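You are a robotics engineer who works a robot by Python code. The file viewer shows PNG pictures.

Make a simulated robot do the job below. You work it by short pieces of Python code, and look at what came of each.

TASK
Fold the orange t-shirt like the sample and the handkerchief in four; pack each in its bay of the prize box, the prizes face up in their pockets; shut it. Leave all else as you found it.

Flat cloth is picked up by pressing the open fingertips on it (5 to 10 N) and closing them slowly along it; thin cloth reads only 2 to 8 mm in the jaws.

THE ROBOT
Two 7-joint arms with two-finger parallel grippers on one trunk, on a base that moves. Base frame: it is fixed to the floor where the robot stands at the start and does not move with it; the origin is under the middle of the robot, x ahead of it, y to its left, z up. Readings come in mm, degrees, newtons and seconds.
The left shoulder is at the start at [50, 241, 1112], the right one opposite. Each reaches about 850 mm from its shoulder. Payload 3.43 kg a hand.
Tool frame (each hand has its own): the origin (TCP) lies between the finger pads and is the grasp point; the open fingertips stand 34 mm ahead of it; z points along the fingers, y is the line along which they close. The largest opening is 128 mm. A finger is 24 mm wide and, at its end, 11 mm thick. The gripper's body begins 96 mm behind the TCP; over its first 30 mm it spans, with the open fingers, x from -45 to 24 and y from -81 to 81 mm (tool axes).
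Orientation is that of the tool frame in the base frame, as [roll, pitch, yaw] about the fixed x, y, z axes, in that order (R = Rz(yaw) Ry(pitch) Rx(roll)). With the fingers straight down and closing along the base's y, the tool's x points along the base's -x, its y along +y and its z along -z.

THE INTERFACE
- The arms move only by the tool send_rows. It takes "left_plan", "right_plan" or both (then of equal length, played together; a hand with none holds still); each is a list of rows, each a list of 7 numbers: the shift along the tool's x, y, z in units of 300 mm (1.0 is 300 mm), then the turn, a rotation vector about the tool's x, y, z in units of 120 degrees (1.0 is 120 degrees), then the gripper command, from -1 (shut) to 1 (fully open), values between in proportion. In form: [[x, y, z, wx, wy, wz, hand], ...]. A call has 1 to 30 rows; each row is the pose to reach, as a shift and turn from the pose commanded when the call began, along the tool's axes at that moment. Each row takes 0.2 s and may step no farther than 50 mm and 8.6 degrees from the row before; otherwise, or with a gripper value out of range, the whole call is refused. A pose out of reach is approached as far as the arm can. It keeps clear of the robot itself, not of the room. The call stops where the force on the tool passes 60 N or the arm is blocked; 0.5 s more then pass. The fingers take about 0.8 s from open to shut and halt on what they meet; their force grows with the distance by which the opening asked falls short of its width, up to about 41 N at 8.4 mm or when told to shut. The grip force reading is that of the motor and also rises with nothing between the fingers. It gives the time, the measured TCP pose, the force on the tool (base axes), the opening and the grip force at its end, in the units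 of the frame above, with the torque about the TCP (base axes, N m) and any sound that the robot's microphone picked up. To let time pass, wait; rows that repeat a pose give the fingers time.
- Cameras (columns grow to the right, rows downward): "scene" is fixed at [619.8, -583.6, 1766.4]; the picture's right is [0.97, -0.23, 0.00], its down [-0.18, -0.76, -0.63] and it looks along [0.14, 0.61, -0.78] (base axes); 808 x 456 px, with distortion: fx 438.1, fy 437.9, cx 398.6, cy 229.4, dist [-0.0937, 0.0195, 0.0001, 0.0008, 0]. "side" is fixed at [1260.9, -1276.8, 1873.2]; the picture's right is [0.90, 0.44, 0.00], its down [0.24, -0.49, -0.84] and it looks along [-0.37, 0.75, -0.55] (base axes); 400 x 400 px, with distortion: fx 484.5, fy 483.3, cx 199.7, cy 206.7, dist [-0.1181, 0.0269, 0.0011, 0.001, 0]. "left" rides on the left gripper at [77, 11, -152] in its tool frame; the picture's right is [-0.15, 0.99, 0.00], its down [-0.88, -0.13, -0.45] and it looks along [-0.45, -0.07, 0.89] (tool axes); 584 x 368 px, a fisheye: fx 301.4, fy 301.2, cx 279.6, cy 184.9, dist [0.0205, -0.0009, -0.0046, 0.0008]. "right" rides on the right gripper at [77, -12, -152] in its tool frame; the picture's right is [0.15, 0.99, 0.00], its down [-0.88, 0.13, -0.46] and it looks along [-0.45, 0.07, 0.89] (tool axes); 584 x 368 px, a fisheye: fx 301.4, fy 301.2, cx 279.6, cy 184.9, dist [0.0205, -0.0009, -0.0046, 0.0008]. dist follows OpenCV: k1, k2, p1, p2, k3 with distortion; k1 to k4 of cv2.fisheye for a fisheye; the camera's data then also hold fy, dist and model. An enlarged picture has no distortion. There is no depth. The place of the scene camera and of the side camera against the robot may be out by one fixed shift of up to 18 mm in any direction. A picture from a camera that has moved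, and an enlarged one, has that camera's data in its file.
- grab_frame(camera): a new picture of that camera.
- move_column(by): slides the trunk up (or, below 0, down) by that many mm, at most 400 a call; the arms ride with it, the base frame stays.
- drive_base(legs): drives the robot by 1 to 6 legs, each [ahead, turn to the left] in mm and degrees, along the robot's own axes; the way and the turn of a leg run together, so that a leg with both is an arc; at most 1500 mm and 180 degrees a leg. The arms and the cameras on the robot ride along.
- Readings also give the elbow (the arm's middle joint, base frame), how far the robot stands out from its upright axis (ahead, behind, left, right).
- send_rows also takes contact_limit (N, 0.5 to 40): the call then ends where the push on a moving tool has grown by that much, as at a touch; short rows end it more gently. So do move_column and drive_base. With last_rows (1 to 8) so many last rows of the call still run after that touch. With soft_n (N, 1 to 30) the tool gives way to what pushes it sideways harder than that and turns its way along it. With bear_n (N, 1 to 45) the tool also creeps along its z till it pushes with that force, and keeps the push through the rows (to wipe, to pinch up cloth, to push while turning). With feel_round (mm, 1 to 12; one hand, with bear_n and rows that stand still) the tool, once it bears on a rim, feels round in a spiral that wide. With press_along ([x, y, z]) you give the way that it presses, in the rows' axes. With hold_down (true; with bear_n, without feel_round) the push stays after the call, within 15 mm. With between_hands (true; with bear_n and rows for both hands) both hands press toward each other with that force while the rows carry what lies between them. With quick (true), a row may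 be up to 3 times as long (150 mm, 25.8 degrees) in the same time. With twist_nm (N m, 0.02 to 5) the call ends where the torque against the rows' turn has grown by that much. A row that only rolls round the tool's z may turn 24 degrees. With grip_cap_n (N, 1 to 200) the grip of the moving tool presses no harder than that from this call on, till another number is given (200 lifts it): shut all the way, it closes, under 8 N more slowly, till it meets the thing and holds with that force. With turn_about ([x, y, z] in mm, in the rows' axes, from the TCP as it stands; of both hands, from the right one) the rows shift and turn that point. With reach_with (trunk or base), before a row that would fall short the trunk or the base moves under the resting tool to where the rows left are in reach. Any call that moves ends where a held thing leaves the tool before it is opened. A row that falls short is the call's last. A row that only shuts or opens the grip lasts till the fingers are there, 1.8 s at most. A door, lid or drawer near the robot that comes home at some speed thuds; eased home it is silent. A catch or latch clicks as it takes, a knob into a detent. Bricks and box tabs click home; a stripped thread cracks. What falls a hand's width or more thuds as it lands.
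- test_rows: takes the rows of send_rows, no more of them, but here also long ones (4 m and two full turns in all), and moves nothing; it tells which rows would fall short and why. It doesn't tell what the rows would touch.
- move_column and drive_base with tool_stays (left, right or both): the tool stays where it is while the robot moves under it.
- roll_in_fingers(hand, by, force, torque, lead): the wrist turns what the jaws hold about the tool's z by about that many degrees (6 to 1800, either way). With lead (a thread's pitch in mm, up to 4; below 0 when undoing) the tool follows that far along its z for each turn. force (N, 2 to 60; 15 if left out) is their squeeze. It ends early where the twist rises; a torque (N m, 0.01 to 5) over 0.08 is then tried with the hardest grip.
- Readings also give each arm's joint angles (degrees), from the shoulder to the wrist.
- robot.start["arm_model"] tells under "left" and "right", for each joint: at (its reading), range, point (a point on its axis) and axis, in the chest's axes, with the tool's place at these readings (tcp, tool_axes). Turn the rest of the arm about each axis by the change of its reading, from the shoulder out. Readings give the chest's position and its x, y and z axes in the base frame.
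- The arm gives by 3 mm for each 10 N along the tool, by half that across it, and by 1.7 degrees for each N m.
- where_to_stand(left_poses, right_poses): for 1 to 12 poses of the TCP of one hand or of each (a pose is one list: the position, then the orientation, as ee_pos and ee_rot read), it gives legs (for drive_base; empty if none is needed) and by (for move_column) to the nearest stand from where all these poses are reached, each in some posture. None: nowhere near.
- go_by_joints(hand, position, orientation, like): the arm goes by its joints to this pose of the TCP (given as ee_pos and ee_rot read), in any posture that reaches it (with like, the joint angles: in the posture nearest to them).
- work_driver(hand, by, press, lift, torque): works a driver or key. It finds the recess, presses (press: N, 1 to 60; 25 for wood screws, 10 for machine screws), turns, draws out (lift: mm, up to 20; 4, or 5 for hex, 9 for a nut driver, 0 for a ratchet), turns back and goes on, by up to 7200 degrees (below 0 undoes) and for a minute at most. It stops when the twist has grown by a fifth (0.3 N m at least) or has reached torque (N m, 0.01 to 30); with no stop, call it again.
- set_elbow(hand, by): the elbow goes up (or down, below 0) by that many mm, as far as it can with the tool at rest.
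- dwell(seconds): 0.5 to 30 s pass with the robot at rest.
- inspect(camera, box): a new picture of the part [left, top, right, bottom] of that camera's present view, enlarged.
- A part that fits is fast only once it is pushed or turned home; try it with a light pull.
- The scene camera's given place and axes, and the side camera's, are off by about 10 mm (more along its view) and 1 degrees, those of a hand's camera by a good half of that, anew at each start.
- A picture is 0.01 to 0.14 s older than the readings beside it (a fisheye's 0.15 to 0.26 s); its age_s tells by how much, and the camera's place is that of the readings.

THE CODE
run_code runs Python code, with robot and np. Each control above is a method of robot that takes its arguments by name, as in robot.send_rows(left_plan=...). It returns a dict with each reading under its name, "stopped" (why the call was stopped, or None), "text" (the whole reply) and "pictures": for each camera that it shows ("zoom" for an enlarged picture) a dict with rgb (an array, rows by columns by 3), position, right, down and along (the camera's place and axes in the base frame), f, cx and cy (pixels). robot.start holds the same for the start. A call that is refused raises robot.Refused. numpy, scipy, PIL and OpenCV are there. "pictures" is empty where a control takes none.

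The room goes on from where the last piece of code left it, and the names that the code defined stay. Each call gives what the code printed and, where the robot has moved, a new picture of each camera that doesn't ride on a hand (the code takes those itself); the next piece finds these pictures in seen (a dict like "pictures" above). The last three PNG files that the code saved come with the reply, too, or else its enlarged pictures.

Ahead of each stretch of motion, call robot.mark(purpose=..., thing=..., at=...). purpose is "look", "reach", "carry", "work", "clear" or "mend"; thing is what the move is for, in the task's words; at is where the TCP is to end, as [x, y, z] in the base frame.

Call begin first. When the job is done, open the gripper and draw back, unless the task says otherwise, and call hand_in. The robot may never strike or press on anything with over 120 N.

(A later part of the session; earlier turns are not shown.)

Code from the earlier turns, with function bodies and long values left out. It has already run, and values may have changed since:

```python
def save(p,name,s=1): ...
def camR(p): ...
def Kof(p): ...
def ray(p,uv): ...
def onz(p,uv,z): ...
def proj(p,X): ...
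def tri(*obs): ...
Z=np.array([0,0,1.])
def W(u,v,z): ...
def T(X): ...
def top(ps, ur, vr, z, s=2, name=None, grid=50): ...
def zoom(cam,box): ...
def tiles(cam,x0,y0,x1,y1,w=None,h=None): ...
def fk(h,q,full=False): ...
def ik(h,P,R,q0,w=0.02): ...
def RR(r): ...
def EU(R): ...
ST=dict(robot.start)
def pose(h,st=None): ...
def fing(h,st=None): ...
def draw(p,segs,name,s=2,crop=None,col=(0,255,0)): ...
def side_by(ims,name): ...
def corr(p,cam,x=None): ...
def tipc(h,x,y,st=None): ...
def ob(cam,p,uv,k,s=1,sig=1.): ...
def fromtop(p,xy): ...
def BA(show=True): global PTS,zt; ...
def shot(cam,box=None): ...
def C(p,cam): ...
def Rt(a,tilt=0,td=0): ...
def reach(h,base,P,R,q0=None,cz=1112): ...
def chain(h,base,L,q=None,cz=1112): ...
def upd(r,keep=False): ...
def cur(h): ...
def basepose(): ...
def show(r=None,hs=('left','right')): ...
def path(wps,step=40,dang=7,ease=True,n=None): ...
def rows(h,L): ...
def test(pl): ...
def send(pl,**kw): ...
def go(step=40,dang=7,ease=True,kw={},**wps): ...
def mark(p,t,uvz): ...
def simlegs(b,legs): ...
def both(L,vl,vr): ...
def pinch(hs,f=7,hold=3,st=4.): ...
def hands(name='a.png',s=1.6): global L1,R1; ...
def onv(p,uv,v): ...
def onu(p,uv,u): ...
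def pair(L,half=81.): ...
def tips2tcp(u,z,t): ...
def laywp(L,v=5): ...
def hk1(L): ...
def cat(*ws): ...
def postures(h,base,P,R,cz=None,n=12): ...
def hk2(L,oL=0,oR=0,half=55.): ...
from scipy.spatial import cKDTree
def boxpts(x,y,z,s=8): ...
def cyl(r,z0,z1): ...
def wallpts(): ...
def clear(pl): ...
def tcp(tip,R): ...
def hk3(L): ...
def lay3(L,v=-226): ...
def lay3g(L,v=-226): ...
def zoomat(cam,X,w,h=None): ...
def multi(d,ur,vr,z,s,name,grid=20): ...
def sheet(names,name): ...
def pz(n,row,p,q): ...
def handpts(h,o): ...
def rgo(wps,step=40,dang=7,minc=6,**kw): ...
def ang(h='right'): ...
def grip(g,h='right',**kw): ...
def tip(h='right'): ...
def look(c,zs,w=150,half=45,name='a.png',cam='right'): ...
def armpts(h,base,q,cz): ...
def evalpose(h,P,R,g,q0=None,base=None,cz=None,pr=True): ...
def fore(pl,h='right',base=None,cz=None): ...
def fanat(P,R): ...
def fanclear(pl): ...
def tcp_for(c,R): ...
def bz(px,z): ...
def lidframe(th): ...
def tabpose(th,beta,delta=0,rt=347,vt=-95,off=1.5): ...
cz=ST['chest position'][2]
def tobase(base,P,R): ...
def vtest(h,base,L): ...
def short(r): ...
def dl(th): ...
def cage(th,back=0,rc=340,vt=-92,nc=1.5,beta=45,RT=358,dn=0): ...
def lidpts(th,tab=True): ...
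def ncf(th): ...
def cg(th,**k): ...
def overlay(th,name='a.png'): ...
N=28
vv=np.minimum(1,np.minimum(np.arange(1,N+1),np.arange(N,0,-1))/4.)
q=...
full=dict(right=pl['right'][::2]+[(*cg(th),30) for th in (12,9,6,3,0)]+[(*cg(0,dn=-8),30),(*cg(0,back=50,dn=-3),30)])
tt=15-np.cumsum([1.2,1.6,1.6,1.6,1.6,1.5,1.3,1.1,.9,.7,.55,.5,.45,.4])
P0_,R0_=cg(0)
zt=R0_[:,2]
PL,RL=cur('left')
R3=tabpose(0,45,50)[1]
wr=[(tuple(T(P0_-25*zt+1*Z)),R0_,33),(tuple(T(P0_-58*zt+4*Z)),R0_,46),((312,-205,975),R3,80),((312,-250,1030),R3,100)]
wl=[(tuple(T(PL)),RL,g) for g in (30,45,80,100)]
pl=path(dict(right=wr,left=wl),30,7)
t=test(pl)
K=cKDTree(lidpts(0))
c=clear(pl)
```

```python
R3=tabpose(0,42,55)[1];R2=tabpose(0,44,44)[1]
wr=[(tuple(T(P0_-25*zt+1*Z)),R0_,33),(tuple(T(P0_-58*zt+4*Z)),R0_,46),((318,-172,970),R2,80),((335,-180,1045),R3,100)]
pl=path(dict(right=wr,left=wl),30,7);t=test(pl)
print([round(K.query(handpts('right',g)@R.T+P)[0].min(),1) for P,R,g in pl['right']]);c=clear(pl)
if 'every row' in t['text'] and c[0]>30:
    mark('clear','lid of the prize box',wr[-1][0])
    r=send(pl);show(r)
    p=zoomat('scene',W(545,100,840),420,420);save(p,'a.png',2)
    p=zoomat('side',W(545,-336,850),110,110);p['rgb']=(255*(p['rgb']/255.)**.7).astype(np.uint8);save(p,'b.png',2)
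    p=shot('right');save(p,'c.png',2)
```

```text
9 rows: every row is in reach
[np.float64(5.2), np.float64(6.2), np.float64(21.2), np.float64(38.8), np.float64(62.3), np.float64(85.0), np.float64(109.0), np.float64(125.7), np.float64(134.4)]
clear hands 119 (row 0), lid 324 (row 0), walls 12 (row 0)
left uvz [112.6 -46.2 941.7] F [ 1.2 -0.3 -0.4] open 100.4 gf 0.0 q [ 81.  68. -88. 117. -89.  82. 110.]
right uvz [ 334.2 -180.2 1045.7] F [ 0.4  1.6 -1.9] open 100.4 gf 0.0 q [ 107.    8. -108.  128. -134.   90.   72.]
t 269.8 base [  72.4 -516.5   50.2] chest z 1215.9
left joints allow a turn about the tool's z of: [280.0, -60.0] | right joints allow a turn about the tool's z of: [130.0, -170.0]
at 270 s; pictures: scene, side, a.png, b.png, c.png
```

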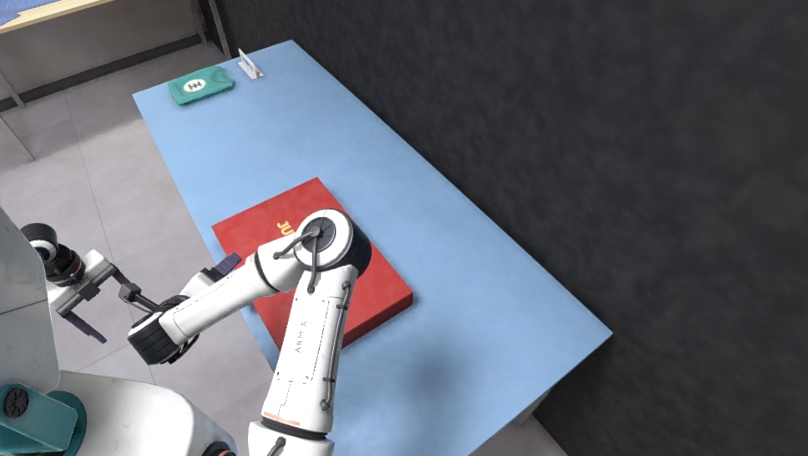

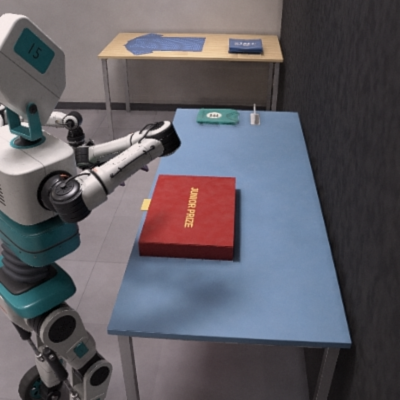

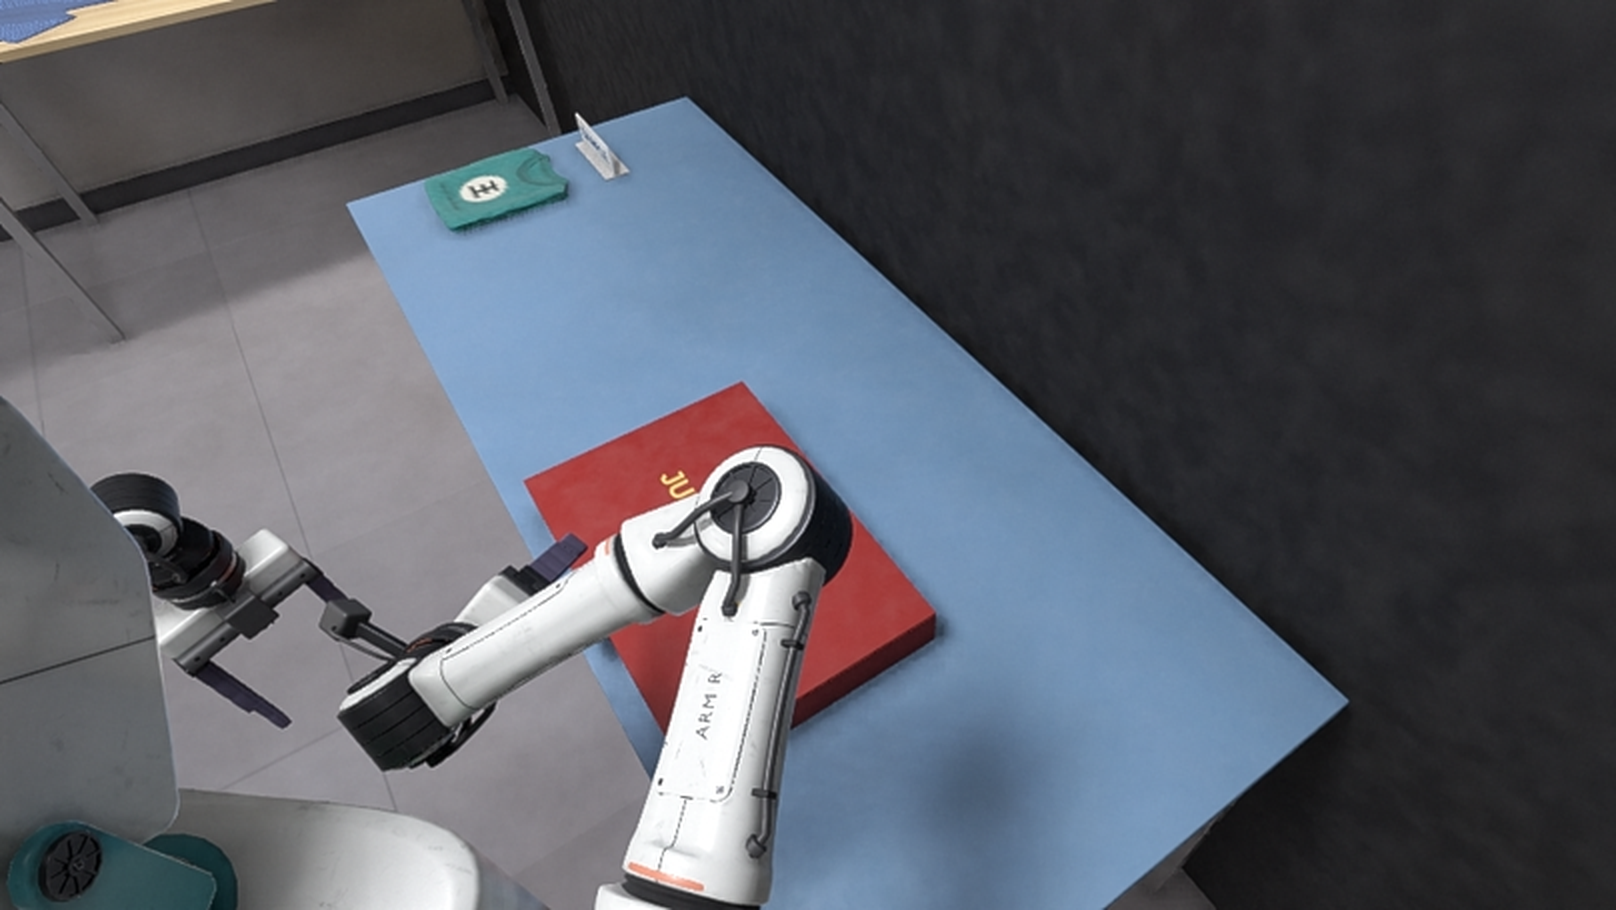

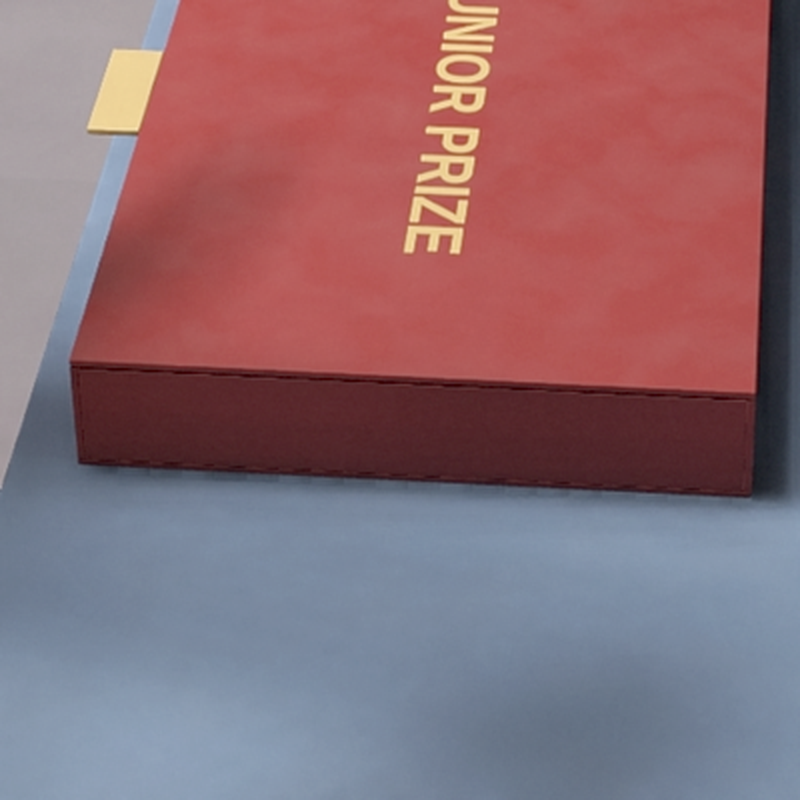

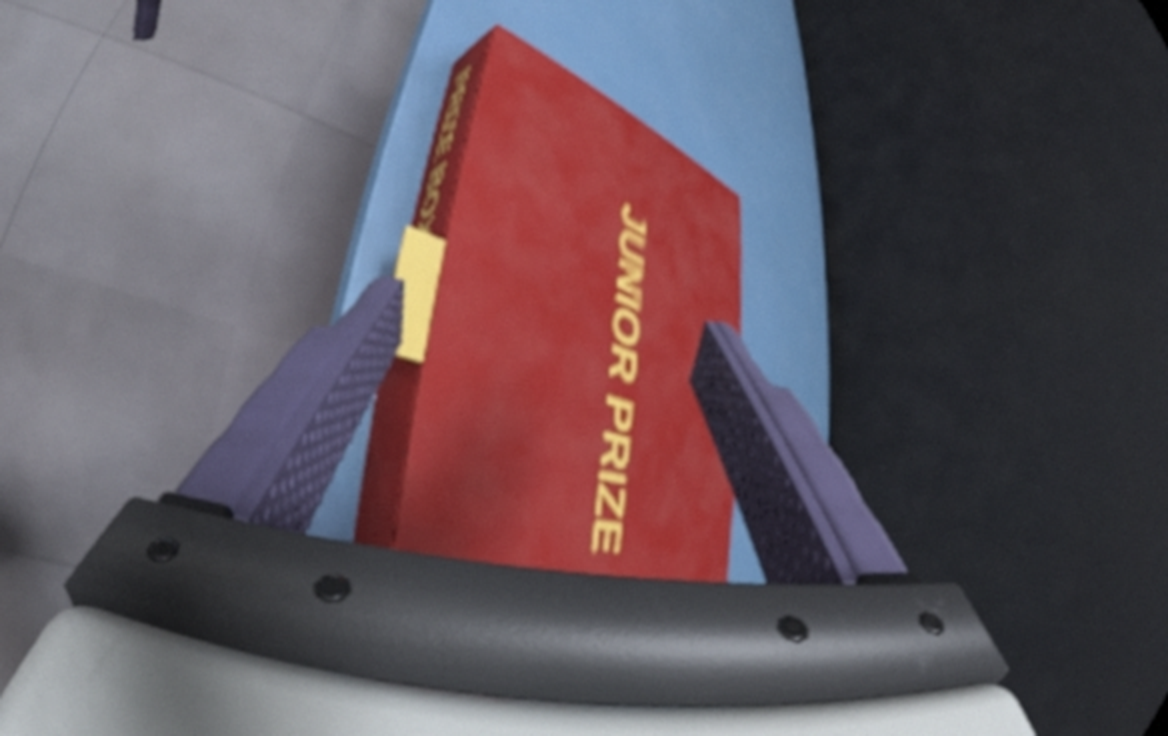

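Request:
hand_in()

```text
Handed in.
```

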